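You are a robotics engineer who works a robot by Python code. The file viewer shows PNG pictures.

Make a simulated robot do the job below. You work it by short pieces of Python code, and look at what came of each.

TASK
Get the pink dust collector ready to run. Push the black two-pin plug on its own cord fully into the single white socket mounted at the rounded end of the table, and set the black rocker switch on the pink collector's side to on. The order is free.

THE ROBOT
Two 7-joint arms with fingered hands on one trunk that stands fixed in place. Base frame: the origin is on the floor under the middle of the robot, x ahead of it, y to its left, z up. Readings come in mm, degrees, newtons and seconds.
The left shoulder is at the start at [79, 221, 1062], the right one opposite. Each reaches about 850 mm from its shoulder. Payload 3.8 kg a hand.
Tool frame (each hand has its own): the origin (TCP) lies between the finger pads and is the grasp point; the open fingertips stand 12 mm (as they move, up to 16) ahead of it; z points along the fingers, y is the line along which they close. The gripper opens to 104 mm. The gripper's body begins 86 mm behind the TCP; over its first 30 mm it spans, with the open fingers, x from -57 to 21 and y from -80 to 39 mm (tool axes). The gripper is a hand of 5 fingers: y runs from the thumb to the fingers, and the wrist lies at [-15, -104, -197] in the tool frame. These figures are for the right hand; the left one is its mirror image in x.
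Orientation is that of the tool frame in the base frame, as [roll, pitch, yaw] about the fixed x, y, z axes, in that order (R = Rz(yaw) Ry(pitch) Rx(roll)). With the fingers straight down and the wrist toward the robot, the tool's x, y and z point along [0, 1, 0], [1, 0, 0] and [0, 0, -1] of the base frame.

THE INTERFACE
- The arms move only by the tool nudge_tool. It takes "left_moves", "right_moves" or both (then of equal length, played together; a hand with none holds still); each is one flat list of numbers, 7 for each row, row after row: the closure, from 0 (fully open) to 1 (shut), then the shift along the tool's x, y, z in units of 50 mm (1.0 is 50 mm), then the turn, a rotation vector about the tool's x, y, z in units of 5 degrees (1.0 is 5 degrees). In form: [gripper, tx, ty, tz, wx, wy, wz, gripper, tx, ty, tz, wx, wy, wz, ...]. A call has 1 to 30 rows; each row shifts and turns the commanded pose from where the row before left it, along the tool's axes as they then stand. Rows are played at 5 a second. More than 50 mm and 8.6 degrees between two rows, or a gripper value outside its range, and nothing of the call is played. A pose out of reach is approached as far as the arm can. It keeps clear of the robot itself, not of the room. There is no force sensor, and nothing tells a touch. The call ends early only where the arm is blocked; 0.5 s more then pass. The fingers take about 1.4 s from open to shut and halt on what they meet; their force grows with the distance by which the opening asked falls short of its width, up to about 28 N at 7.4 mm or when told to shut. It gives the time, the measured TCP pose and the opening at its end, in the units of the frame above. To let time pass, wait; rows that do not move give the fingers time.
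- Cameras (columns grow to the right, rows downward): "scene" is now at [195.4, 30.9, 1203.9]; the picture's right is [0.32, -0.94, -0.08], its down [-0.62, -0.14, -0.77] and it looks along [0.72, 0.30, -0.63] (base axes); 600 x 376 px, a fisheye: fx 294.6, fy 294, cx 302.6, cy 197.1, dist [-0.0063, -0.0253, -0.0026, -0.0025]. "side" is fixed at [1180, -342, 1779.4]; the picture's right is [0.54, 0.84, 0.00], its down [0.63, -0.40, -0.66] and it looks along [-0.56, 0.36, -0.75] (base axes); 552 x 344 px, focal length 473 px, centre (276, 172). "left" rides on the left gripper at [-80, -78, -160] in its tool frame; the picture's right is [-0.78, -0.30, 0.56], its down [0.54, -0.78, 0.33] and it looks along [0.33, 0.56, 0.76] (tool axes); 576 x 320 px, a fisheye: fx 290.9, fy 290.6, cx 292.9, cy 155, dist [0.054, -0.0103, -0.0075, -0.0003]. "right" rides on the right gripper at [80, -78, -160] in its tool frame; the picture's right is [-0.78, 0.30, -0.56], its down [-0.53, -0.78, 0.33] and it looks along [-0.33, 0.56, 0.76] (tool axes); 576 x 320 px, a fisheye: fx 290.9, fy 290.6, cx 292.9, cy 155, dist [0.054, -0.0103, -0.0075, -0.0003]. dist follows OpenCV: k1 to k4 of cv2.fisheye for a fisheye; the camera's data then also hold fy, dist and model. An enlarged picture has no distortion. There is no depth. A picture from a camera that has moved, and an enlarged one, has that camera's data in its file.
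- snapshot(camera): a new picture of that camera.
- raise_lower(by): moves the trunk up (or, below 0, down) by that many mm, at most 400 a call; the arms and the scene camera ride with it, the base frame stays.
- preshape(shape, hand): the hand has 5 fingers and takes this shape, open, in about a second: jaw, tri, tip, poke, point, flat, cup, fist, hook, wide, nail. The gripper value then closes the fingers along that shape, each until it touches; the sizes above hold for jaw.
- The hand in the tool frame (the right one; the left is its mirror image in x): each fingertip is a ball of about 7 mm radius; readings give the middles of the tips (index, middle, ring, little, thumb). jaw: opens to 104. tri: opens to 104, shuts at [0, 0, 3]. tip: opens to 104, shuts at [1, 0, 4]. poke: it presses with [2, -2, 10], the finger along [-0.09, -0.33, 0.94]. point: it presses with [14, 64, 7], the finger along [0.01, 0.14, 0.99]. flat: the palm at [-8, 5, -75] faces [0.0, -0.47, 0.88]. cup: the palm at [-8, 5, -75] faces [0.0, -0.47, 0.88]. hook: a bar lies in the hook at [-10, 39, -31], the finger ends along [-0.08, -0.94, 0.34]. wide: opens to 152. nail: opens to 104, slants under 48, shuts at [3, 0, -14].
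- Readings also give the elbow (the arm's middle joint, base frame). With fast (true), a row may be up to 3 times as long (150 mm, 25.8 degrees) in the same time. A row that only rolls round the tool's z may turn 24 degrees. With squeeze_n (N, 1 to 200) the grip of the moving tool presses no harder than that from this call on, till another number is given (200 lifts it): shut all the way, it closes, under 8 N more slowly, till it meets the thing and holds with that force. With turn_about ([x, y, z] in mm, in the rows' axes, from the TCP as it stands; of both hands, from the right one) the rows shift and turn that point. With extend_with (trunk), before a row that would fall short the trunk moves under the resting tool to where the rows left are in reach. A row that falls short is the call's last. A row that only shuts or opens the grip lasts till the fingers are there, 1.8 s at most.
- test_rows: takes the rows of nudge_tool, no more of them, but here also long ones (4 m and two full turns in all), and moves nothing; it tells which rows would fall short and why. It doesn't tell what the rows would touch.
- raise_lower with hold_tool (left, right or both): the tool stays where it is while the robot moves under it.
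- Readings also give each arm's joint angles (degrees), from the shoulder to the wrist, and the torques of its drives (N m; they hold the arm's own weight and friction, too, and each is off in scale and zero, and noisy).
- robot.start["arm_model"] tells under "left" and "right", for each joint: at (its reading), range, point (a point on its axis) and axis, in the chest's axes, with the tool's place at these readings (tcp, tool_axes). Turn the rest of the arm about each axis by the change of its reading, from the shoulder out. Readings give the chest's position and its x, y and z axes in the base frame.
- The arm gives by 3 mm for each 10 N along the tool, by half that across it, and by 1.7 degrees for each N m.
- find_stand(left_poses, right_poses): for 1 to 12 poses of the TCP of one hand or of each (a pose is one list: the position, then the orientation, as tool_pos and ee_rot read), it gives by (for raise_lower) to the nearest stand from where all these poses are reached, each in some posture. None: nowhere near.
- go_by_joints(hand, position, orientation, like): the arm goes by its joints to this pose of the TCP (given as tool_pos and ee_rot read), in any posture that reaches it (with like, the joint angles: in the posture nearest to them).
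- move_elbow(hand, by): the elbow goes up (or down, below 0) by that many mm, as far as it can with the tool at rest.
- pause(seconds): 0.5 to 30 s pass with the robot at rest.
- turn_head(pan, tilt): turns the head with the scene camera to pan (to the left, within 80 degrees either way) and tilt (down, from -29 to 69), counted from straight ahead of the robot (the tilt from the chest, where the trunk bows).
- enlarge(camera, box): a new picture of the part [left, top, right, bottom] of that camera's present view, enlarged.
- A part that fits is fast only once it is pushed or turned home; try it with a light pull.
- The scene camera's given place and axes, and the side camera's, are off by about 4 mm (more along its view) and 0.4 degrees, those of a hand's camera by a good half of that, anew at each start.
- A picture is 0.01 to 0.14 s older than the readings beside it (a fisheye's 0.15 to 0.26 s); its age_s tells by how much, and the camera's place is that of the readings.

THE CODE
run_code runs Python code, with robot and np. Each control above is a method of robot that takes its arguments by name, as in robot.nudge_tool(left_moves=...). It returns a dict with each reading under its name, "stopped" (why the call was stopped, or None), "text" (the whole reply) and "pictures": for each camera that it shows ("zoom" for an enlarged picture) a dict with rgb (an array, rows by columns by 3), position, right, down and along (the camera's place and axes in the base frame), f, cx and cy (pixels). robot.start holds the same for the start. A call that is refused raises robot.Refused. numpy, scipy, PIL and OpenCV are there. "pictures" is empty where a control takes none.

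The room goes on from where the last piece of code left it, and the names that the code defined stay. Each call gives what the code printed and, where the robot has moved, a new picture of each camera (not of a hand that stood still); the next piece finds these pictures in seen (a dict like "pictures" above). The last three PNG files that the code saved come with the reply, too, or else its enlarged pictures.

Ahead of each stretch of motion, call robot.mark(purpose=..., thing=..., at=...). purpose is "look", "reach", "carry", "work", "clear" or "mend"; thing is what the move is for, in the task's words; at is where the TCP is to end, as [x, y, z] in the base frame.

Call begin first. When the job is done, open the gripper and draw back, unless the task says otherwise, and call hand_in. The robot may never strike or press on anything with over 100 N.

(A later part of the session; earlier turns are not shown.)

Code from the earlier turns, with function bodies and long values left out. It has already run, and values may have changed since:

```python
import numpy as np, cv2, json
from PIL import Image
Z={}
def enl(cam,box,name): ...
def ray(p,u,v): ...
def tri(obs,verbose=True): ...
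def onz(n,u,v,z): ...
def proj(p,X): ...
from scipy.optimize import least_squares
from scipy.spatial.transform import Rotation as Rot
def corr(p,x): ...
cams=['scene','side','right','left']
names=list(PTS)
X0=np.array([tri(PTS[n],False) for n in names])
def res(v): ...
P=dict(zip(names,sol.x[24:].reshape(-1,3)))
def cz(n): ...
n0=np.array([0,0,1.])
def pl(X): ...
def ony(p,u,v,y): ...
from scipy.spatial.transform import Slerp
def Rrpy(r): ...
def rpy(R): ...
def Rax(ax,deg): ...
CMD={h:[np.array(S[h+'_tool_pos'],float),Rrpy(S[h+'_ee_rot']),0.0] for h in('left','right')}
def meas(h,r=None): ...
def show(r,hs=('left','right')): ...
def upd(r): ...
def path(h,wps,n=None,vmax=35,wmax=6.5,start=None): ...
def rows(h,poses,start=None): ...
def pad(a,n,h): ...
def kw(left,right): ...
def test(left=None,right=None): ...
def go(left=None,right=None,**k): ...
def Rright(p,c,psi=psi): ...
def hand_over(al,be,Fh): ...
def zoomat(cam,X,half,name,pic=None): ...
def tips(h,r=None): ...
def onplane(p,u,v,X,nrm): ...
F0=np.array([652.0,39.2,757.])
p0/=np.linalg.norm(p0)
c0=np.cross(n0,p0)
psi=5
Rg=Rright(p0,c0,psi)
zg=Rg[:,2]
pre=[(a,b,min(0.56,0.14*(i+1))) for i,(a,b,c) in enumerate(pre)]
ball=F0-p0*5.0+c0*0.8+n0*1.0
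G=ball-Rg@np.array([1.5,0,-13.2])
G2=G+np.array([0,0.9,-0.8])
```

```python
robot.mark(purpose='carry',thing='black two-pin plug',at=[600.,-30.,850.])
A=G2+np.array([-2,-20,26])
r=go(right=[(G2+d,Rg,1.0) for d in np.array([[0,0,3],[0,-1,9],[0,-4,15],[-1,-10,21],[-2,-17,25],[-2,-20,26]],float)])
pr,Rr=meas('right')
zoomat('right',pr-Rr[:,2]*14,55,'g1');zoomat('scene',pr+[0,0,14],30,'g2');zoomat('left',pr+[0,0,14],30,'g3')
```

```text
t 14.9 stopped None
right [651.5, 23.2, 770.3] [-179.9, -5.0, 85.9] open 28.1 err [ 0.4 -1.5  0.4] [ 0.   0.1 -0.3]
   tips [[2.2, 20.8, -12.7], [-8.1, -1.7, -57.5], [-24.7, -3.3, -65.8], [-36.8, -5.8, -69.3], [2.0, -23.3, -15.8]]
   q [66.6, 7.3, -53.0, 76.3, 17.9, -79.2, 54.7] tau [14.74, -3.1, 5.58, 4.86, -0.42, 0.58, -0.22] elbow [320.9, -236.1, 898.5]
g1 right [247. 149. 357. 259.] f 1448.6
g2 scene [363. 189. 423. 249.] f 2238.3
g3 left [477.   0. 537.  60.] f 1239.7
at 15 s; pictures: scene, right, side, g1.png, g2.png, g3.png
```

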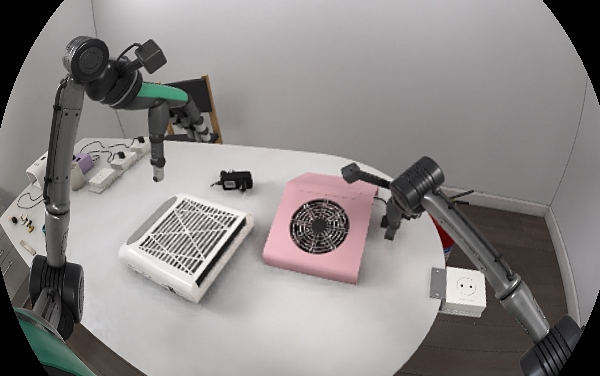

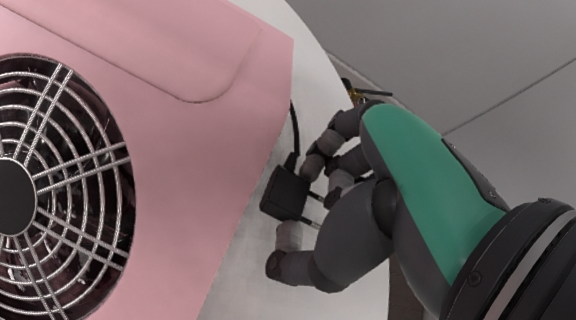

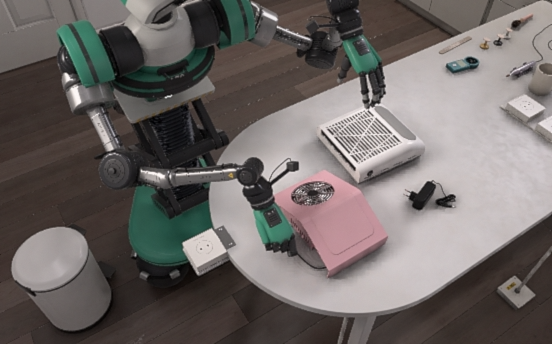

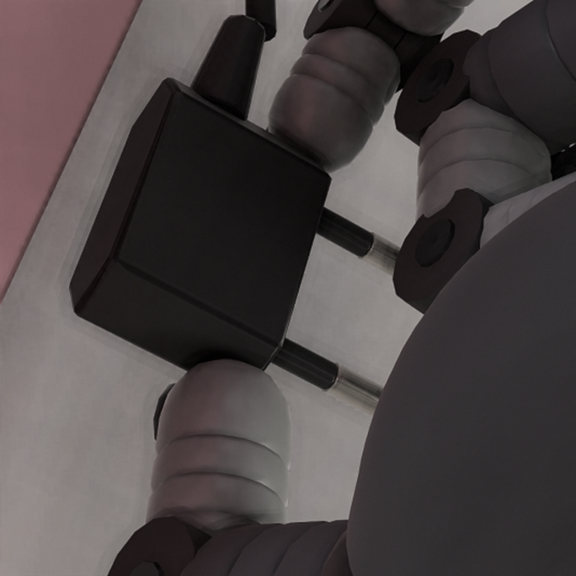

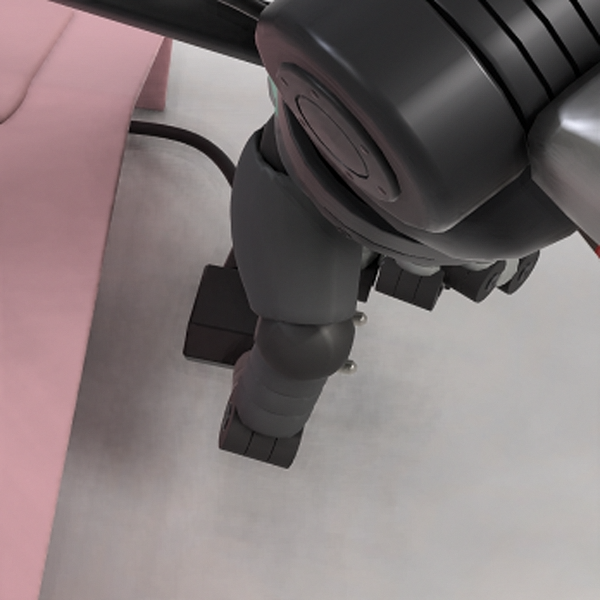

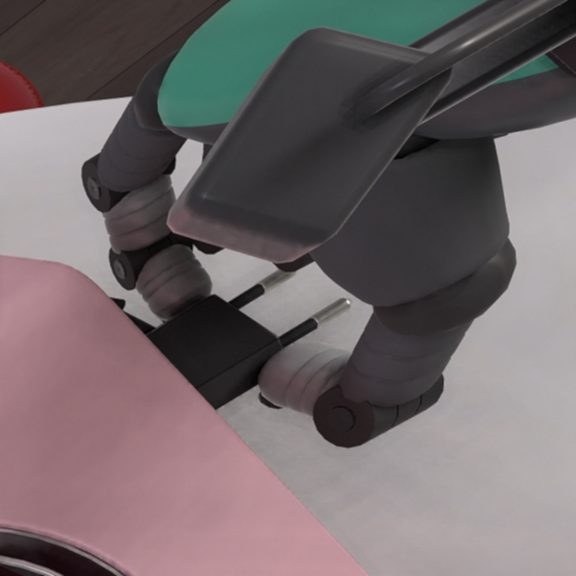

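```python
# camera corrections kept in each camera's own frame
def corr(p,x):
    q=dict(p);B=np.c_[p['right'],p['down'],p['along']]
    U,_,Vt=np.linalg.svd(B);B=U@Vt
    B2=B@Rot.from_rotvec(np.radians(x[3:6])).as_matrix()
    q['position']=np.array(p['position'])+B@x[:3]
    q['right'],q['down'],q['along']=B2.T
    return q
sig={'scene':([3,3,5],.4),'side':([3,3,5],.4),'right':([2,2,3],.3),'left':([2,2,3],.3)}
def res2(v):
    r=list(res(v));Q=dict(zip(names,v[24:].reshape(-1,3)))
    for k in('cRB','cFR','wallend'):r.append((Q[k][2]-750)/0.8)
    for k in('pinA','pinB','pinA0','pinB0','pinAm','pinBm'):r.append((Q[k][2]-757)/0.8)
    return np.array(r)
sol=least_squares(res2,np.r_[np.zeros(24),X0.ravel()],loss='soft_l1')
C={c:sol.x[6*i:6*i+6] for i,c in enumerate(cams)};P=dict(zip(names,sol.x[24:].reshape(-1,3)))
for c in cams:print(c,np.round(C[c],2))
for k in('h1','h2','pinA','pinB','cRB','cLT'):print(k,np.round(P[k],1))
# plug model: axes (c, n, p), origin at the face's middle
def M_(d,c,n):return np.array([c,n,-d],float)
PM=dict(tFA=M_(.5,-12,6.9),tFB=M_(.5,12,6.9),tBA=M_(23.5,-12,6.9),tBB=M_(23.5,12,6.9),
 bFA=M_(.5,-12,-6.9),bFB=M_(.5,12,-6.9),bBA=M_(23.5,-12,-6.9),bBB=M_(23.5,12,-6.9),
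 sFA=M_(.5,-16.7,0),sFB=M_(.5,16.7,0),sBA=M_(23.5,-16.7,0),sBB=M_(23.5,16.7,0),
 A0=M_(0,-9.5,0),B0=M_(0,9.5,0),Am=M_(-9.7,-9.5,0),Bm=M_(-9.7,9.5,0),A1=M_(-18.7,-9.5,0),B1=M_(-18.7,9.5,0),sr=M_(16,30.6,0))
def fitplug(obs,F,R):
    def rr(v):
        Q=Rot.from_rotvec(v[3:]).as_matrix()@R
        return np.concatenate([(proj(cz(im),v[:3]+Q@PM[k])-[u,w])/3 for im,k,u,w in obs])
    s=least_squares(rr,np.r_[F,0,0,0],loss='soft_l1');Q=Rot.from_rotvec(s.x[3:]).as_matrix()@R
    print('res',[(o[0],o[1],np.round(e*3).tolist()) for o,e in zip(obs,s.fun.reshape(-1,2))])
    return s.x[:3],Q
def overlay(name,F,R,extra=()):
    im=Z[name]['rgb'].copy();cam=cz(name);pt=lambda k:tuple(int(round(x)) for x in proj(cam,F+R@PM[k]))
    for a,b in[('tFA','tFB'),('tFB','tBB'),('tBB','tBA'),('tBA','tFA'),('sFA','sBA'),('sFB','sBB'),('sFA','tFA'),('sFB','tFB'),('sBA','tBA'),('sBB','tBB'),('bFA','bFB'),('bFB','bBB'),('bBB','bBA'),('bBA','bFA'),('sFA','bFA'),('sFB','bFB'),('sBA','bBA'),('sBB','bBB'),('A0','A1'),('B0','B1')]:
        cv2.line(im,pt(a),pt(b),(0,255,0),1)
    for X in extra:cv2.circle(im,tuple(int(round(x)) for x in proj(cam,X)),4,(255,0,0),1)
    Image.fromarray(im).save(name+'o.png')
obs=[('g1','tBA',120,262),('g1','tBB',171,78),('g1','tFB',330,173),('g1','sBA',73,316),('g1','Bm',372,245),('g1','Am',334,376),
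('g3','tFB',214,294),('g3','tFA',280,338),('g3','A1',350,302),('g3','Am',314,322),('g3','Bm',262,289),
('g2','A1',356,367),('g2','B1',367,319),('g2','tBB',206,265),('g2','tBA',188,322),('g2','sBA',183,357)]
Fp,Rp=fitplug(obs,pr+[0,-5,14],np.c_[c0,n0,p0])
print(Fp,np.round(Rp,2));Ft=Rr.T@(Fp-pr);Rt=Rr.T@Rp;print('in tool',Ft,np.round(Rt,2))
print('tips in plug (c,n,p)',np.round((tips('right')-Fp)@Rp,1))
for nme in('g1','g2','g3'):overlay(nme,Fp,Rp,tips('right'))
```

```text
scene [-0.27 -2.49  0.57  0.18  0.01 -0.51]
side [ 0.6   0.49 -0.2  -0.08  0.17 -0.11]
right [-0.33  1.23 -2.05 -0.11 -0.16 -0.03]
left [ 0.12 -0.57  0.38  0.12  0.04  0.01]
h1 [ 539.2 -133.7  754.3]
h2 [ 539.3 -153.   754.4]
pinA [638.4  34.1 757. ]
pinB [657.4  31.1 757.1]
cRB [774.1  68.7 750.1]
cLT [777.2 252.  788. ]
res [('g1', 'tBA', [-12.0, 0.0]), ('g1', 'tBB', [-0.0, 11.0]), ('g1', 'tFB', [-6.0, 0.0]), ('g1', 'sBA', [-2.0, -3.0]), ('g1', 'Bm', [-18.0, -6.0]), ('g1', 'Am', [-14.0, -4.0]), ('g3', 'tFB', [6.0, -3.0]), ('g3', 'tFA', [8.0, -4.0]), ('g3', 'A1', [6.0, -3.0]), ('g3', 'Am', [4.0, -0.0]), ('g3', 'Bm', [1.0, -1.0]), ('g2', 'A1', [4.0, 1.0]), ('g2', 'B1', [1.0, -1.0]), ('g2', 'tBB', [2.0, -4.0]), ('g2', 'tBA', [6.0, -1.0]), ('g2', 'sBA', [5.0, -5.0])]
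[650.09078934  22.49293425 781.73687402] [[ 1.   -0.   -0.03]
 [-0.03 -0.01 -1.  ]
 [ 0.    1.   -0.01]]
in tool [  0.19384519  -1.37505648 -11.4612193 ] [[ 0.04  0.08 -1.  ]
 [ 1.   -0.    0.04]
 [ 0.   -1.   -0.08]]
tips in plug (c,n,p) [[ 22.2   1.3  -1.1]
 [ -0.6  45.2  12. ]
 [ -2.9  52.1  29.2]
 [ -5.8  54.6  41.4]
 [-21.8   4.5  -2.3]]
at 15 s; pictures: g1o.png, g2o.png, g3o.png
```

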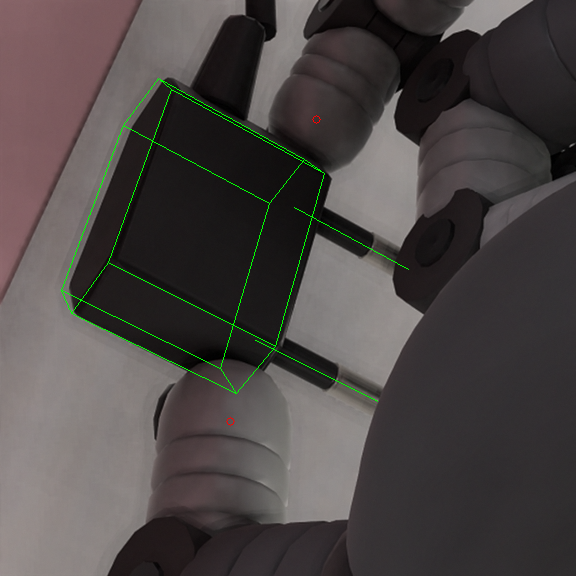

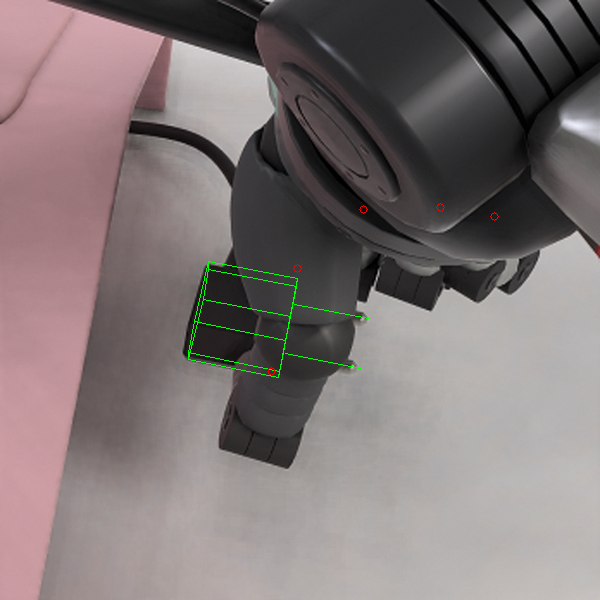

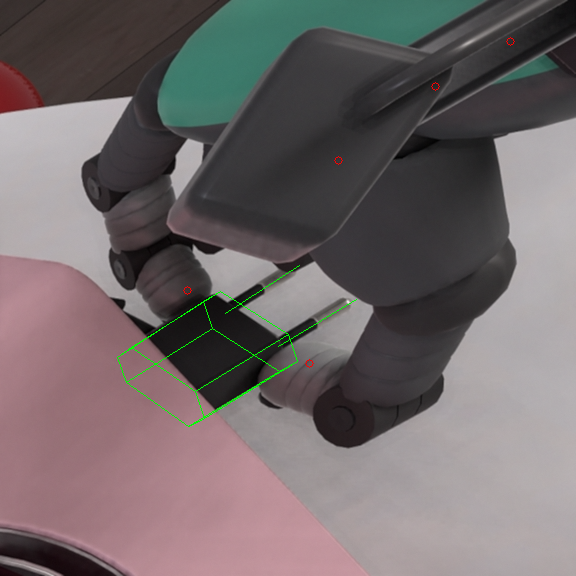

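```python
robot.mark(purpose='reach',thing='black two-pin plug',at=[635.,-9.,858.])
r=upd(robot.preshape(shape='tri',hand='left'));show(r,['left'])
Ft=np.array([-1.5,-1.4,-12.5])
Q=Rax([0,0,1],8)@Rax([1,0,0],65);ph=Q@[0,-1,0];ch=Q@[1,0,0];nh=np.cross(ph,ch);Rh=np.c_[ch,nh,ph]
Fh=np.array([632.,-15,845])
Rrh=Rh@Rt.T;prh=Fh-Rrh@Ft
print(prh,rpy(Rrh),rpy(Rh))
Rmid=Slerp([0,1],Rot.from_matrix([CMD['right'][1],Rrh]))(0.45).as_matrix()
pr_=path('right',[(np.array([643,2,803.]),Rmid,1.0),(prh,Rrh,1.0)],n=18)
Rlm=Slerp([0,1],Rot.from_matrix([CMD['left'][1],Rh]))(0.7).as_matrix()
pl_=path('left',[(np.array([595,110,975.]),Rlm,0.45),(Fh-ph*65,Rh,0.62)],n=18)
test(left=pl_,right=pr_)
print(np.abs(np.array(rows('left',pl_)).reshape(-1,7)).max(0),np.abs(np.array(rows('right',pr_)).reshape(-1,7)).max(0))
```

```text
t 15.8 stopped None
left [486.6, 344.6, 1005.9] [180.0, 0.0, 90.0] open 101.9 err [0.1 0.3 0.4] [0. 0. 0.]
   tips [[-8.8, 58.3, 3.0], [9.6, 59.4, 3.6], [25.0, -8.5, -51.9], [37.2, -9.5, -56.4], [0.5, -59.7, 1.3]]
   q [51.3, 50.9, 5.7, 120.3, 56.9, -112.8, 21.5] tau [10.77, 6.12, 5.74, 1.25, -0.23, 0.84, 0.11] elbow [211.0, 450.1, 934.3]
[631.74233016  -2.69105267 842.019493  ] [-174.25551277  -69.58922512   91.85922125] [155.   0.   8.]
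every row is in reach
left fingertips at the last pose, as now bent (base frame): [[626.0, -42.0, 926.0], [644.0, -41.0, 926.0], [649.0, 45.0, 948.0], [660.0, 50.0, 952.0], [621.0, 65.0, 878.0]]
right fingertips at the last pose, as now bent (base frame): [[654.0, -12.0, 847.0], [638.0, -61.0, 854.0], [637.0, -74.0, 841.0], [636.0, -82.0, 832.0], [611.0, -20.0, 850.0]]
[0.62       0.4021703  0.37828222 0.4970085  0.25694356 0.22335763
 1.00750114] [1.         0.07517972 0.0308041  0.10794453 0.10908485 0.80344225
 0.09963522]
at 16 s; pictures: scene, side
```

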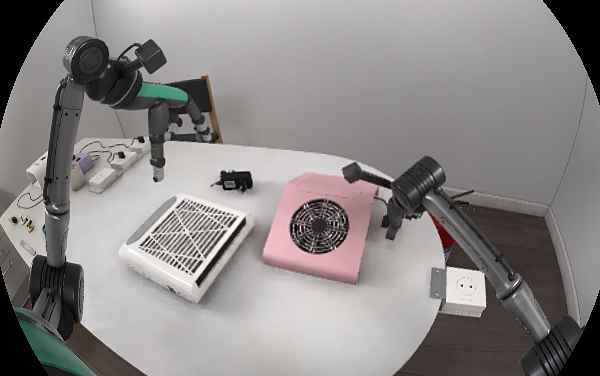

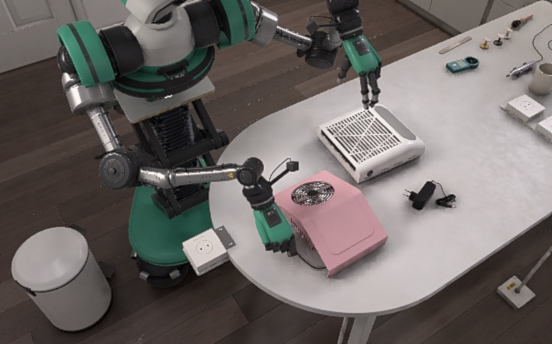

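```python
robot.mark(purpose='carry',thing='black two-pin plug',at=[float(x) for x in prh])
r=go(left=pl_,right=pr_)
pr,Rr=meas('right');Fp=pr+Rr@Ft;Rp=Rr@Rt
ctr=Fp-Rp[:,2]*6
zoomat('right',ctr,55,'g1');zoomat('scene',ctr,30,'g2');zoomat('left',ctr,45,'g3');zoomat('side',ctr,24,'g4')
for nme in('g1','g3','g2'):overlay(nme,Fp,Rp,tips('right'))
```

```text
t 20.1 stopped None
left [628.6, 12.8, 905.1] [155.2, -0.2, 7.8] open 38.9 err [0.4 0.6 1.2] [ 0.2 -0.2 -0.2]
   tips [[-9.8, 26.1, 3.8], [9.1, 27.3, 4.2], [25.0, -6.9, -55.7], [36.6, -7.9, -62.8], [0.7, -26.2, 3.4]]
   q [68.3, 14.2, -25.2, 70.5, 84.2, -80.8, -53.4] tau [16.76, -0.36, 5.62, 4.92, 0.83, 0.83, 0.19] elbow [328.7, 281.2, 915.9]
right [631.6, -2.5, 842.8] [-174.3, -69.7, 91.8] open 28.7 err [-0.1  0.2  0.8] [ 0.1 -0.  -0.1]
   tips [[2.0, 21.6, -14.1], [-8.9, -4.3, -53.2], [-24.6, -6.2, -60.5], [-36.8, -7.9, -66.5], [2.0, -23.3, -15.8]]
   q [44.4, 17.2, -21.3, 83.6, 77.2, -51.7, 27.7] tau [14.29, 0.28, 4.16, 6.12, 0.68, 0.75, -0.19] elbow [247.0, -298.1, 832.4]
g1 right [235. 149. 345. 259.] f 1451.9
g2 scene [385. 173. 445. 233.] f 2238.3
g3 left [292. 176. 382. 266.] f 1707.6
g4 side [245. 205. 293. 253.] f 3386.7
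at 20 s; pictures: scene, right, left, side, g1o.png, g3o.png, g2o.png
```

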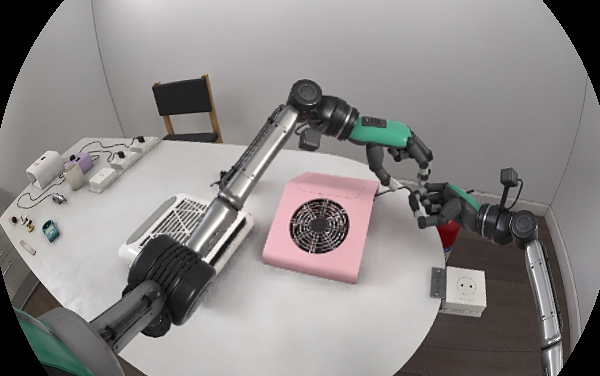

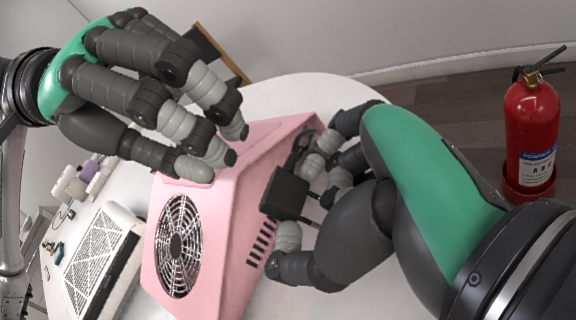

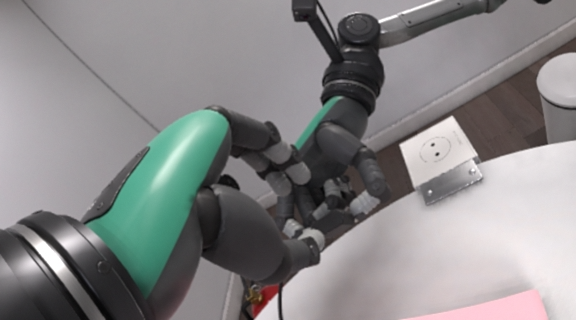

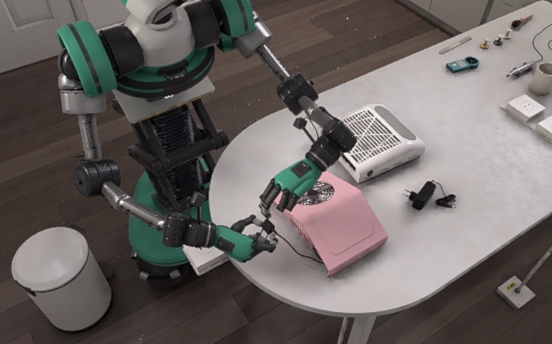

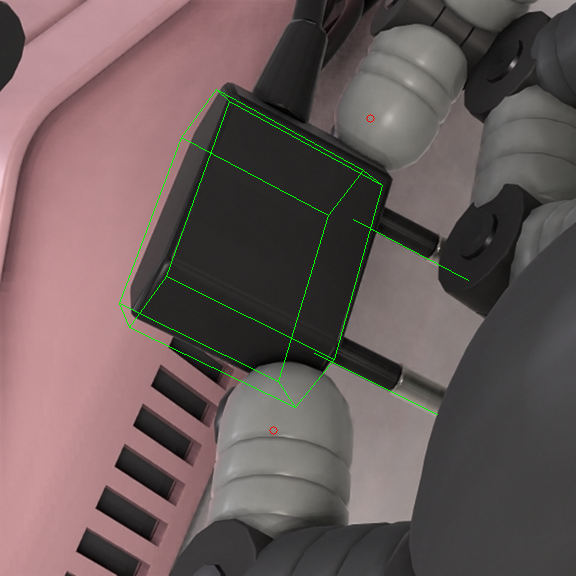

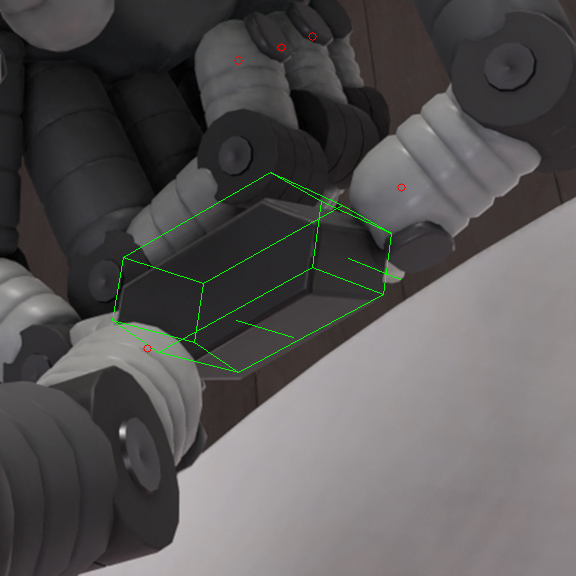

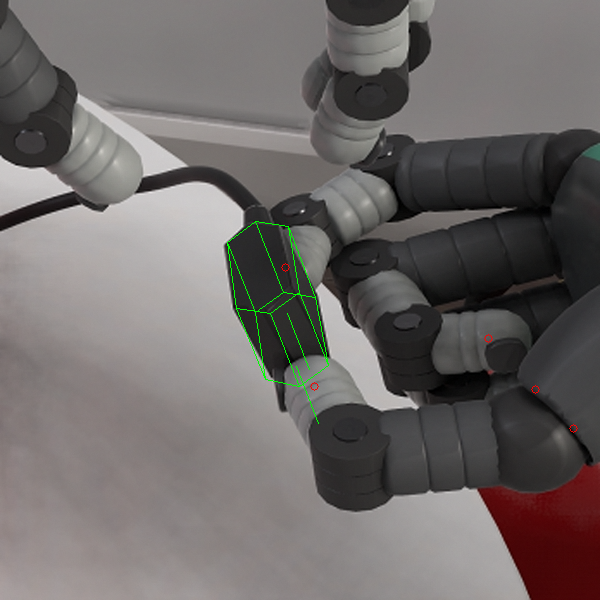

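```python
def bright(name,g=0.55):
    im=(255*(Z[name]['rgb']/255.)**g).astype(np.uint8);Image.fromarray(im).save(name+'b.png')
for nme in('g1','g3','g4'):bright(nme)
```

```text
at 20 s; pictures: g1b.png, g3b.png, g4b.png
```

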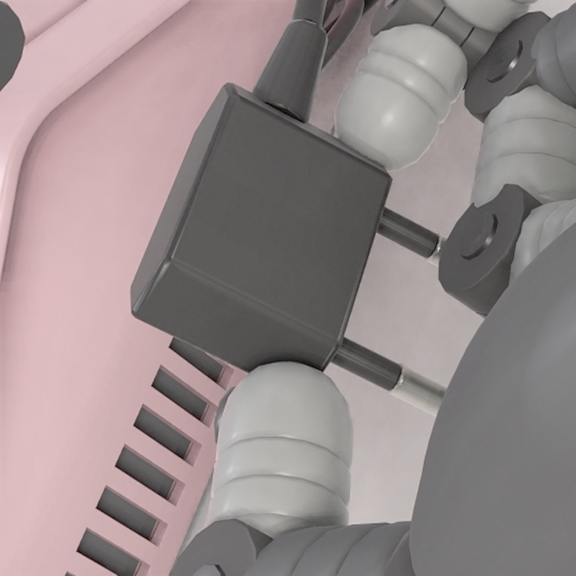

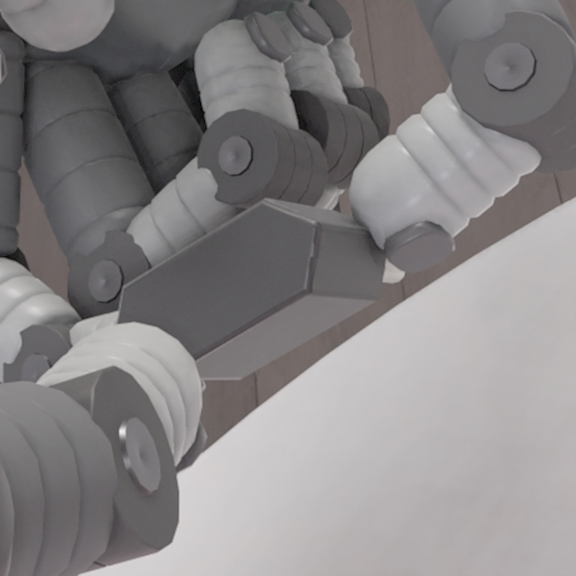

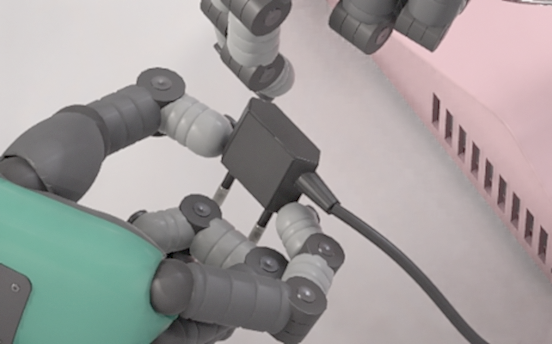

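```python
obs=[('g1','tBA',172,260),('g1','tBB',230,86),('g1','tFB',390,177),('g1','tFA',334,343),('g1','sBA',134,313),('g1','Bm',440,246),('g1','Am',400,379),
('g3','tBA',267,201),('g3','sBA',318,222),('g3','bBA',308,291),('g3','tBB',123,287),('g3','bFA',377,299),('g3','bFB',243,377),
('g4','tBA',250,107),('g4','tBB',294,158),('g4','tFA',221,159),('g4','tFB',265,210),('g4','bBB',319,151),('g4','sr',334,207)]
Fp,Rp=fitplug(obs,Fp,Rp);print(Fp,rpy(Rp))
for sub in('g1','g3','g4'):
    f,q=fitplug([o for o in obs if o[0]==sub],Fp,Rp);print(sub,np.round(Rp.T@(f-Fp),1),np.round(np.degrees(Rot.from_matrix(Rp.T@q).as_rotvec()),1))
pl0,Rl0=meas('left');print('left in plug',Rp.T@(pl0-Fp),np.degrees(Rot.from_matrix(Rp.T@Rl0).as_rotvec()))
print('right tips',np.round((tips('right')-Fp)@Rp,1))
ctr=Fp-Rp[:,2]*40
zoomat('right',ctr,90,'g5');zoomat('scene',ctr,35,'g6');zoomat('side',ctr,30,'g7')
for nme in('g5','g6','g7'):overlay(nme,Fp,Rp,tips('left')[[0,1,4]])
```

```text
res [('g1', 'tBA', [-6.0, 2.0]), ('g1', 'tBB', [2.0, 11.0]), ('g1', 'tFB', [2.0, 0.0]), ('g1', 'tFA', [6.0, 2.0]), ('g1', 'sBA', [0.0, 3.0]), ('g1', 'Bm', [-8.0, 1.0]), ('g1', 'Am', [-5.0, -2.0]), ('g3', 'tBA', [-6.0, -5.0]), ('g3', 'sBA', [-3.0, 3.0]), ('g3', 'bBA', [3.0, 1.0]), ('g3', 'tBB', [-3.0, -1.0]), ('g3', 'bFA', [1.0, -5.0]), ('g3', 'bFB', [-3.0, -2.0]), ('g4', 'tBA', [2.0, 4.0]), ('g4', 'tBB', [5.0, 1.0]), ('g4', 'tFA', [1.0, 4.0]), ('g4', 'tFB', [4.0, 1.0]), ('g4', 'bBB', [6.0, 1.0]), ('g4', 'sr', [5.0, 3.0])]
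[633.29886718 -15.77764125 844.86297086] [147.48028205   2.73661995   8.22253732]
res [('g1', 'tBA', [-8.0, -1.0]), ('g1', 'tBB', [2.0, 8.0]), ('g1', 'tFB', [5.0, -2.0]), ('g1', 'tFA', [7.0, 0.0]), ('g1', 'sBA', [-1.0, 1.0]), ('g1', 'Bm', [-3.0, 0.0]), ('g1', 'Am', [-1.0, -2.0])]
g1 [-0.8  2.1 -0.3] [-1.4 -0.7 -0.6]
res [('g3', 'tBA', [-3.0, -3.0]), ('g3', 'sBA', [-2.0, 4.0]), ('g3', 'bBA', [4.0, 0.0]), ('g3', 'tBB', [2.0, -1.0]), ('g3', 'bFA', [1.0, -1.0]), ('g3', 'bFB', [-1.0, 1.0])]
g3 [2.2 0.5 5.6] [ 1.8  0.5 -0.1]
res [('g4', 'tBA', [-1.0, 2.0]), ('g4', 'tBB', [0.0, -1.0]), ('g4', 'tFA', [-0.0, 0.0]), ('g4', 'tFB', [-0.0, -2.0]), ('g4', 'bBB', [2.0, -1.0]), ('g4', 'sr', [-1.0, 1.0])]
g4 [ -7.  -10.7   7.2] [ 1.5 -0.8  1.8]
left in plug [ -3.43880535   7.91562857 -66.27803599] [7.72734555 2.37599625 1.78049081]
right tips [[ 21.6   2.3  -4.4]
 [ -5.1  37.6  14.6]
 [ -7.1  41.3  31.5]
 [ -8.8  44.5  44.7]
 [-23.3   2.9  -4. ]]
g5 right [153.  89. 333. 269.] f 836.6
g6 scene [373. 155. 443. 225.] f 2156.5
g7 side [246. 189. 306. 249.] f 2709.4
at 20 s; pictures: g5o.png, g6o.png, g7o.png
```

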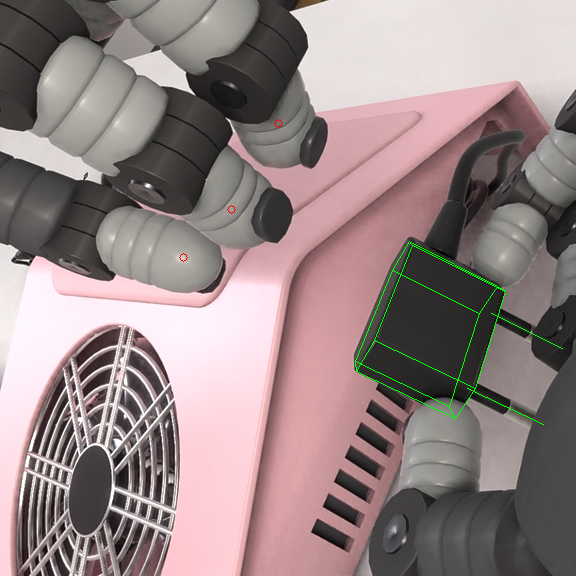

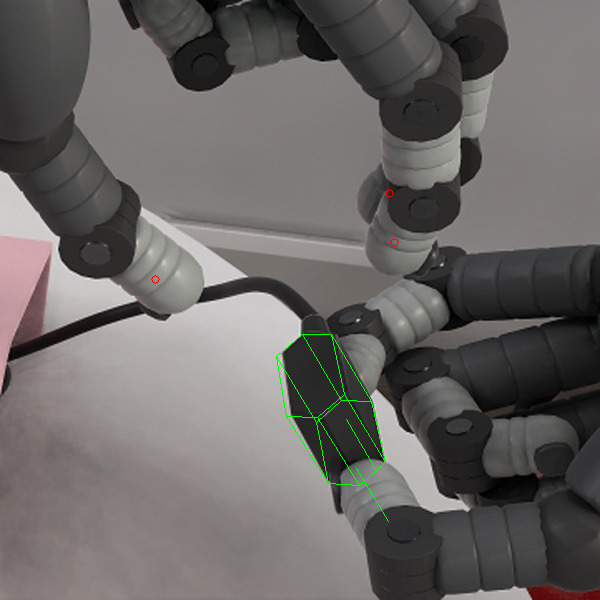

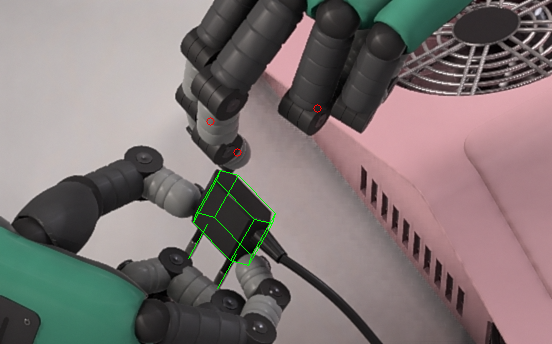

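```python
Lg=Fp+Rp@np.array([0.3,0.0,-18.0])
robot.mark(purpose='reach',thing='black two-pin plug',at=[float(x) for x in Lg])
pl_=path('left',[(Lg-Rp[:,2]*26,Rp,0.68),(Lg,Rp,0.70)],n=8)
t=test(left=pl_)
if 'every row' in t['text']:
    r=go(left=pl_)
    ctr=Fp-Rp[:,2]*12
    zoomat('right',ctr,60,'g5');zoomat('scene',ctr,28,'g6');zoomat('left',ctr,50,'g7')
    print(np.round((tips('left')-Fp)@Rp,1))
```

```text
every row is in reach
left fingertips at the last pose, as now bent (base frame): [[627.0, -31.0, 871.0], [645.0, -29.0, 871.0], [654.0, 34.0, 903.0], [666.0, 39.0, 907.0], [629.0, 15.0, 843.0]]
t 22.2 stopped None
left [633.8, -5.9, 859.8] [147.5, 2.9, 8.1] open 32.3 err [ 0.9  0.2 -0.2] [-0.   0.2 -0.1]
   tips [[-8.8, 22.9, 4.0], [9.2, 23.5, 4.4], [25.1, -7.5, -55.1], [36.4, -7.9, -62.0], [0.1, -24.3, 2.7]]
   q [63.9, 12.8, -25.9, 64.8, 91.2, -74.4, -61.2] tau [17.07, -1.53, 5.51, 5.25, 1.04, 0.55, 0.13] elbow [316.8, 273.6, 894.7]
g5 right [225. 140. 345. 260.] f 1327.7
g6 scene [386. 172. 442. 228.] f 2238.3
g7 left [254. 159. 354. 259.] f 1589.7
[[ -7.6  22.8 -13.9]
 [ 10.4  23.4 -13.4]
 [ 26.5  -7.6 -72.9]
 [ 37.8  -8.  -79.7]
 [  1.3 -24.4 -15.2]]
at 22 s; pictures: scene, left, side, g5.png, g6.png, g7.png
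```

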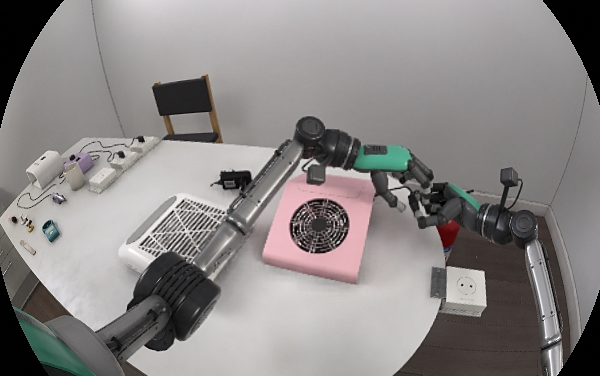

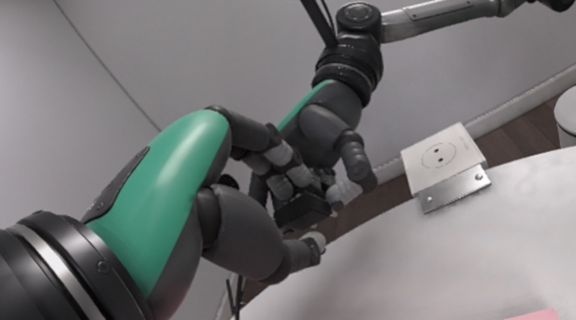

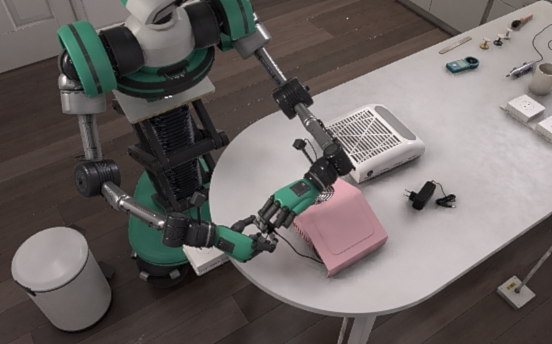

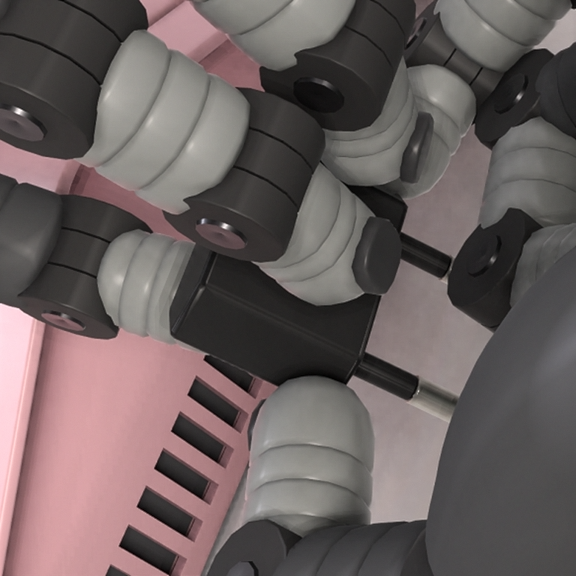

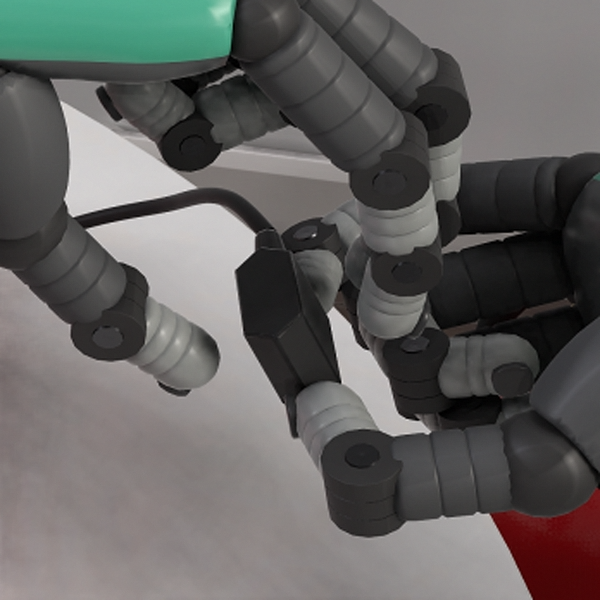

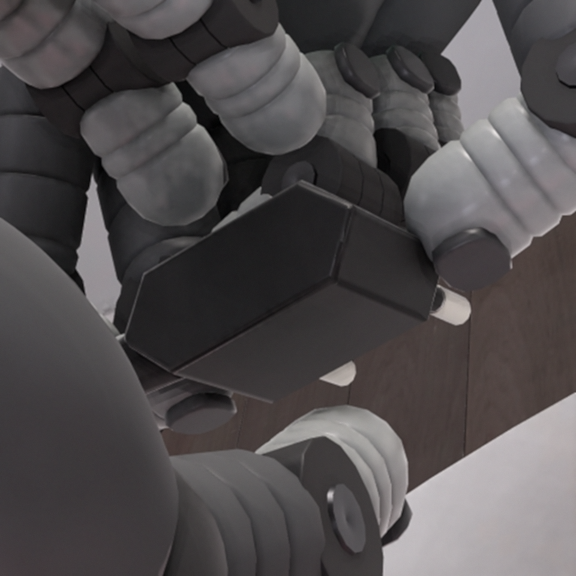

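```python
for nm,o in dict(index=[('g5',335,260),('g6',386,312),('g7',279,108)],middle=[('g5',375,140),('g7',178,180)],thumb=[('g6',191,358),('g7',350,462)]).items():
    X=tri([(cz(a),u,v) for a,u,v in o]);print(nm,np.round(Rp.T@(X-Fp),1))
obs=[('g7','tBA',301,182),('g7','sBA',351,207),('g7','bBA',335,279),('g7','bBB',173,372),('g7','sBB',125,338),('g7','tBB',144,274),('g7','bFA',427,319),('g7','bFB',272,402),
('g6','sBA',277,319),('g6','bBA',247,331),('g6','tBA',302,293),('g6','bBB',236,271),('g5','tBA',204,287),('g5','sBA',172,334),('g5','tFA',358,357),('g5','Am',415,388),('g5','Bm',450,266)]
f,q=fitplug(obs,Fp,Rp);print(np.round(Rp.T@(f-Fp),1),np.round(np.degrees(Rot.from_matrix(Rp.T@q).as_rotvec()),1))
```

```text
[627.7 -28.2 867.3] [0.4, 0.4, 0.4]
index [ -8.3  21.6 -12.4]
[645.4 -25.  865.8] [0.2, 0.2]
middle [  9.6  20.7 -12.2]
[629.6  10.  843. ] [0.6, 0.6]
thumb [  0.1 -23.  -12.5]
res [('g7', 'tBA', [-4.0, -6.0]), ('g7', 'sBA', [-2.0, 0.0]), ('g7', 'bBA', [1.0, 1.0]), ('g7', 'bBB', [-3.0, 1.0]), ('g7', 'sBB', [-0.0, 0.0]), ('g7', 'tBB', [-4.0, -4.0]), ('g7', 'bFA', [-0.0, -2.0]), ('g7', 'bFB', [0.0, -1.0]), ('g6', 'sBA', [-9.0, 18.0]), ('g6', 'bBA', [-11.0, 4.0]), ('g6', 'tBA', [-6.0, 20.0]), ('g6', 'bBB', [-9.0, 1.0]), ('g5', 'tBA', [2.0, -1.0]), ('g5', 'sBA', [5.0, 0.0]), ('g5', 'tFA', [6.0, 3.0]), ('g5', 'Am', [-1.0, -0.0]), ('g5', 'Bm', [-3.0, 2.0])]
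[ 0.6 -1.1  0.1] [0.3 0.6 0.7]
at 22 s; pictures: none, as the robot has not moved
```

```python
Lg2=Lg+Rp@np.array([0,0,-2.0])
r=go(left=[(Lg2,Rp,0.76),(Lg2,Rp,1.0),(Lg2,Rp,1.0)],squeeze_n=28)
show(r,['right'])
zoomat('right',ctr,60,'g5');zoomat('scene',ctr,28,'g6');zoomat('left',ctr,50,'g7')
print(np.round((tips('left')-Fp)@Rp,1))
```

```text
t 24.3 stopped None
left [632.1, -5.1, 861.5] [147.6, 2.9, 8.1] open 5.9 err [-0.8 -0.1 -0.2] [ 0.1  0.2 -0.1]
   tips [[-12.3, 8.9, 3.0], [11.1, 9.0, 4.6], [25.1, -7.1, -62.3], [35.9, -7.1, -68.3], [0.3, -12.8, 1.8]]
   q [63.9, 13.0, -25.8, 65.3, 91.2, -74.6, -60.8] tau [18.16, -0.68, 5.7, 5.93, 1.19, 1.38, 0.04] elbow [315.4, 270.7, 896.1]
t 24.3 stopped None
right [634.0, -2.7, 842.0] [-174.3, -69.7, 91.8] open 27.2 err [ 2.3 -0.  -0. ] [ 0.1 -0.  -0.1]
   tips [[1.8, 21.1, -13.2], [-9.3, -2.9, -57.2], [-25.1, -4.4, -64.6], [-35.9, -5.5, -69.6], [2.4, -22.0, -14.7]]
   q [44.6, 17.2, -21.3, 83.5, 77.2, -51.8, 27.7] tau [13.1, -0.83, 3.12, 5.59, 0.9, 0.12, -0.36] elbow [247.0, -298.1, 832.4]
g5 right [221. 140. 341. 260.] f 1325.0
g6 scene [386. 172. 442. 228.] f 2238.3
g7 left [256. 164. 356. 264.] f 1576.1
[[-12.8   8.8 -16.8]
 [ 10.6   8.9 -15.1]
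 [ 24.9  -7.1 -82. ]
 [ 35.7  -7.1 -88. ]
 [ -0.2 -12.9 -18. ]]
at 24 s; pictures: scene, left, side, g5.png, g6.png, g7.png
```

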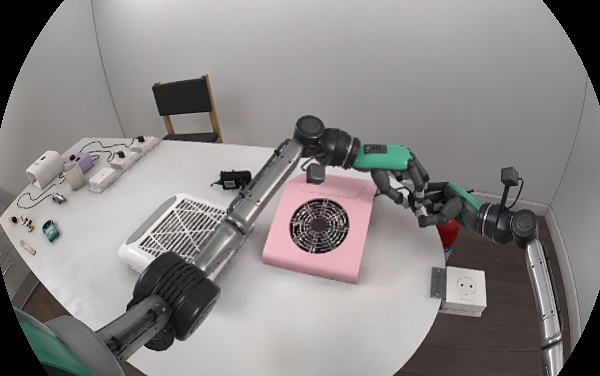

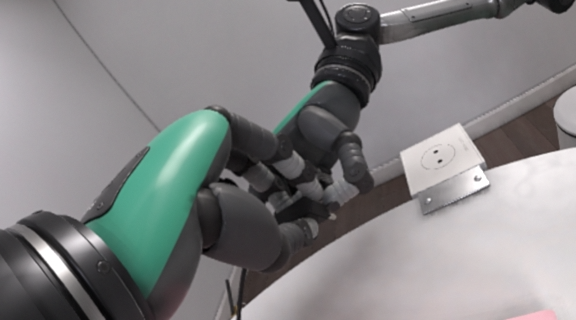

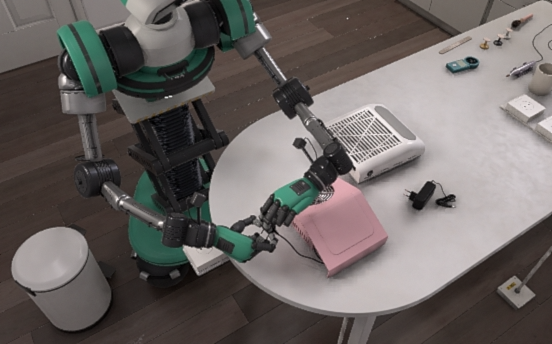

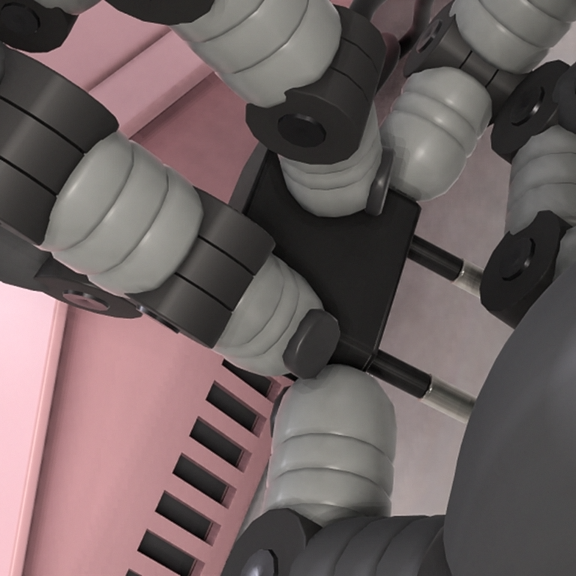

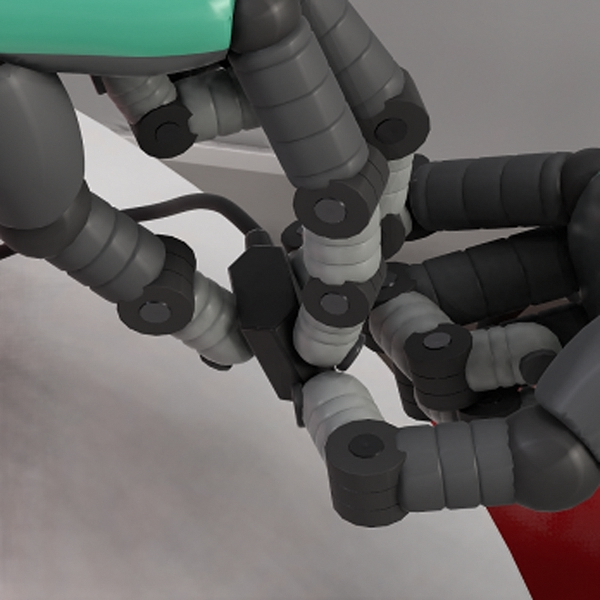

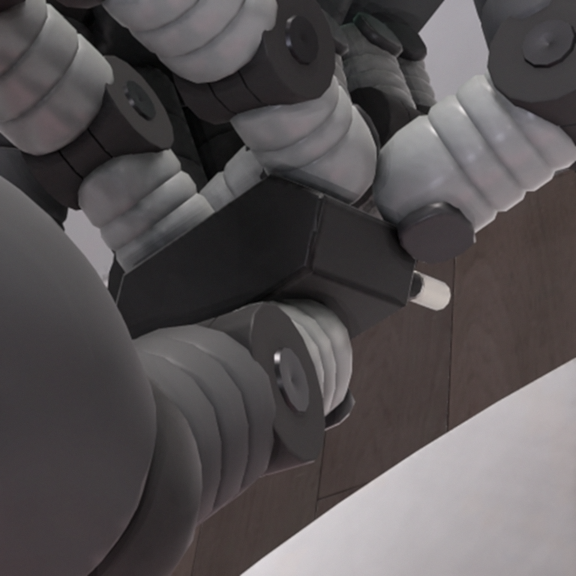

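```python
obs=[('g7','tBA',268,176),('g7','sBA',323,196),('g7','bBA',307,269),('g7','bFA',407,305),('g7','sFA',414,262),('g7','A1',445,297),
('g5','tFA',373,364),('g5','tFB',419,205),('g5','Am',425,394),('g5','Bm',460,274),('g5','tBB',268,150)][:-1]
f,q=fitplug(obs,Fp,Rp);print(np.round(Rp.T@(f-Fp),1),np.round(np.degrees(Rot.from_matrix(Rp.T@q).as_rotvec()),1))
for nm,o in dict(index=[('g5',283,328),('g6',328,338),('g7',318,155)],middle=[('g5',335,168),('g7',165,235)]).items():
    X=tri([(cz(a),u,v) for a,u,v in o]);print(nm,np.round(q.T@(X-f),1))
print(np.round((tips('left')-f)@q,1));print(np.round((tips('right')-f)@q,1))
zoomat('side',ctr,22,'g4');overlay('g5',f,q,tips('left')[[0,1,4]]);overlay('g7',f,q,tips('left')[[0,1,4]]);bright('g4')
```

```text
res [('g7', 'tBA', [2.0, -4.0]), ('g7', 'sBA', [-4.0, 3.0]), ('g7', 'bBA', [2.0, 1.0]), ('g7', 'bFA', [6.0, 1.0]), ('g7', 'sFA', [7.0, -22.0]), ('g7', 'A1', [8.0, 0.0]), ('g5', 'tFA', [2.0, -16.0]), ('g5', 'tFB', [8.0, -1.0]), ('g5', 'Am', [-5.0, -10.0]), ('g5', 'Bm', [-3.0, -3.0])]
[ 1.7 -0.3  0.8] [ 2.9 -3.5 -2.6]
[621.4 -18.2 862.9] [1.7, 0.8, 1.7]
index [-16.1   8.8 -14.6]
[644.9 -16.  863.4] [1.6, 1.6]
middle [  7.3  11.6 -17. ]
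[[-15.9   7.5 -17.1]
 [  7.5   8.7 -16.9]
 [ 18.4 -10.1 -83.6]
 [ 28.8 -10.  -90.3]
 [ -2.4 -13.7 -18. ]]
[[ 21.4   2.4  -5.8]
 [ -4.1  42.4  14. ]
 [ -4.8  47.   30.9]
 [ -5.4  50.1  42.4]
 [-21.7   1.2  -3.3]]
g4 side [248. 206. 292. 250.] f 3694.6
at 24 s; pictures: g5o.png, g7o.png, g4b.png
```

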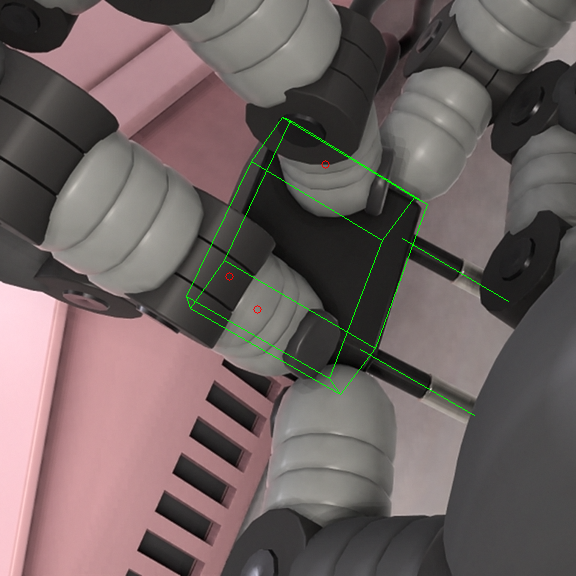

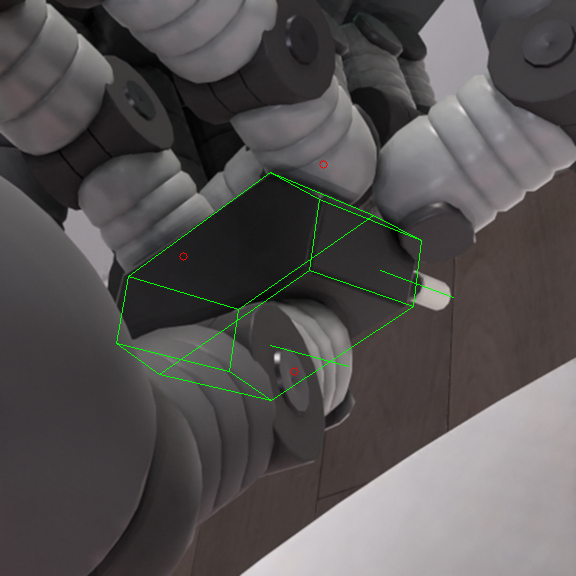

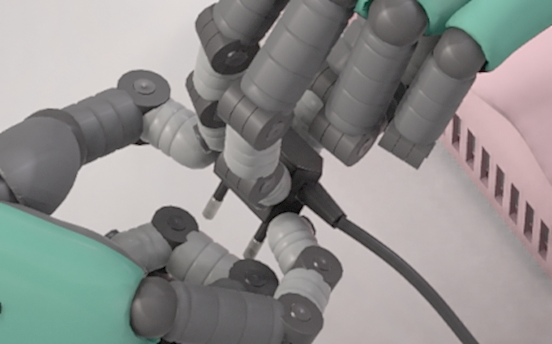

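```python
robot.mark(purpose='mend',thing='black two-pin plug',at=[float(x) for x in Lg2])
Lb=Lg2-Rp[:,2]*34
r=go(left=[(Lg2,Rp,0.72)]+path('left',[(Lb,Rp,0.68)],n=4,start=[Lg2,Rp,0.72]))
r=upd(robot.preshape(shape='tip',hand='left'));CMD['left'][2]=0.0;show(r)
ctr=Fp-Rp[:,2]*8
zoomat('right',ctr,55,'g1');zoomat('left',ctr,45,'g3');zoomat('side',ctr,22,'g4');zoomat('scene',ctr,28,'g2')
for nme in('g1','g3','g4'):bright(nme)
```

```text
t 26.7 stopped None
left [632.3, 12.0, 891.1] [147.5, 2.9, 7.9] open 32.5 err [ 0.7 -1.3  0.8] [-0.   0.2 -0.3]
   tips [[-8.9, 23.8, 4.5], [9.1, 23.8, 4.2], [24.1, -7.0, -55.7], [36.4, -7.8, -61.7], [-0.3, -23.4, 3.3]]
   q [65.6, 14.9, -24.4, 67.2, 91.9, -77.1, -58.0] tau [17.34, -0.99, 5.13, 4.88, 1.09, 0.6, 0.06] elbow [321.5, 284.5, 902.4]
t 27.6 stopped None
left [632.3, 11.7, 891.1] [147.4, 2.8, 7.9] open 99.7 err [ 0.7 -1.6  0.8] [-0.1  0.1 -0.3]
   tips [[-1.7, 55.7, 4.0], [8.8, -4.3, -42.7], [24.1, -7.0, -55.7], [36.4, -7.8, -61.7], [0.6, -59.7, 1.3]]
   q [65.7, 14.9, -24.4, 67.2, 92.0, -77.0, -58.0] tau [16.86, -0.71, 5.22, 5.3, 0.97, 0.65, 0.1] elbow [321.5, 284.5, 902.4]
right [632.4, -3.5, 840.8] [-174.3, -69.7, 91.8] open 26.2 err [ 0.7 -0.8 -1.2] [ 0.1 -0.  -0.1]
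   tips [[3.1, 19.9, -14.2], [-8.4, -1.6, -58.8], [-25.6, -4.7, -65.1], [-37.6, -6.5, -69.5], [2.0, -23.5, -15.7]]
   q [44.5, 17.2, -21.3, 83.6, 77.1, -51.8, 27.8] tau [14.07, 0.03, 4.13, 5.71, 0.76, 0.85, -0.27] elbow [247.0, -298.1, 832.4]
g1 right [234. 146. 344. 256.] f 1455.1
g3 left [286. 176. 376. 266.] f 1714.4
g4 side [248. 207. 292. 251.] f 3694.6
g2 scene [387. 174. 443. 230.] f 2238.3
at 28 s; pictures: scene, left, side, g1b.png, g3b.png, g4b.png
```

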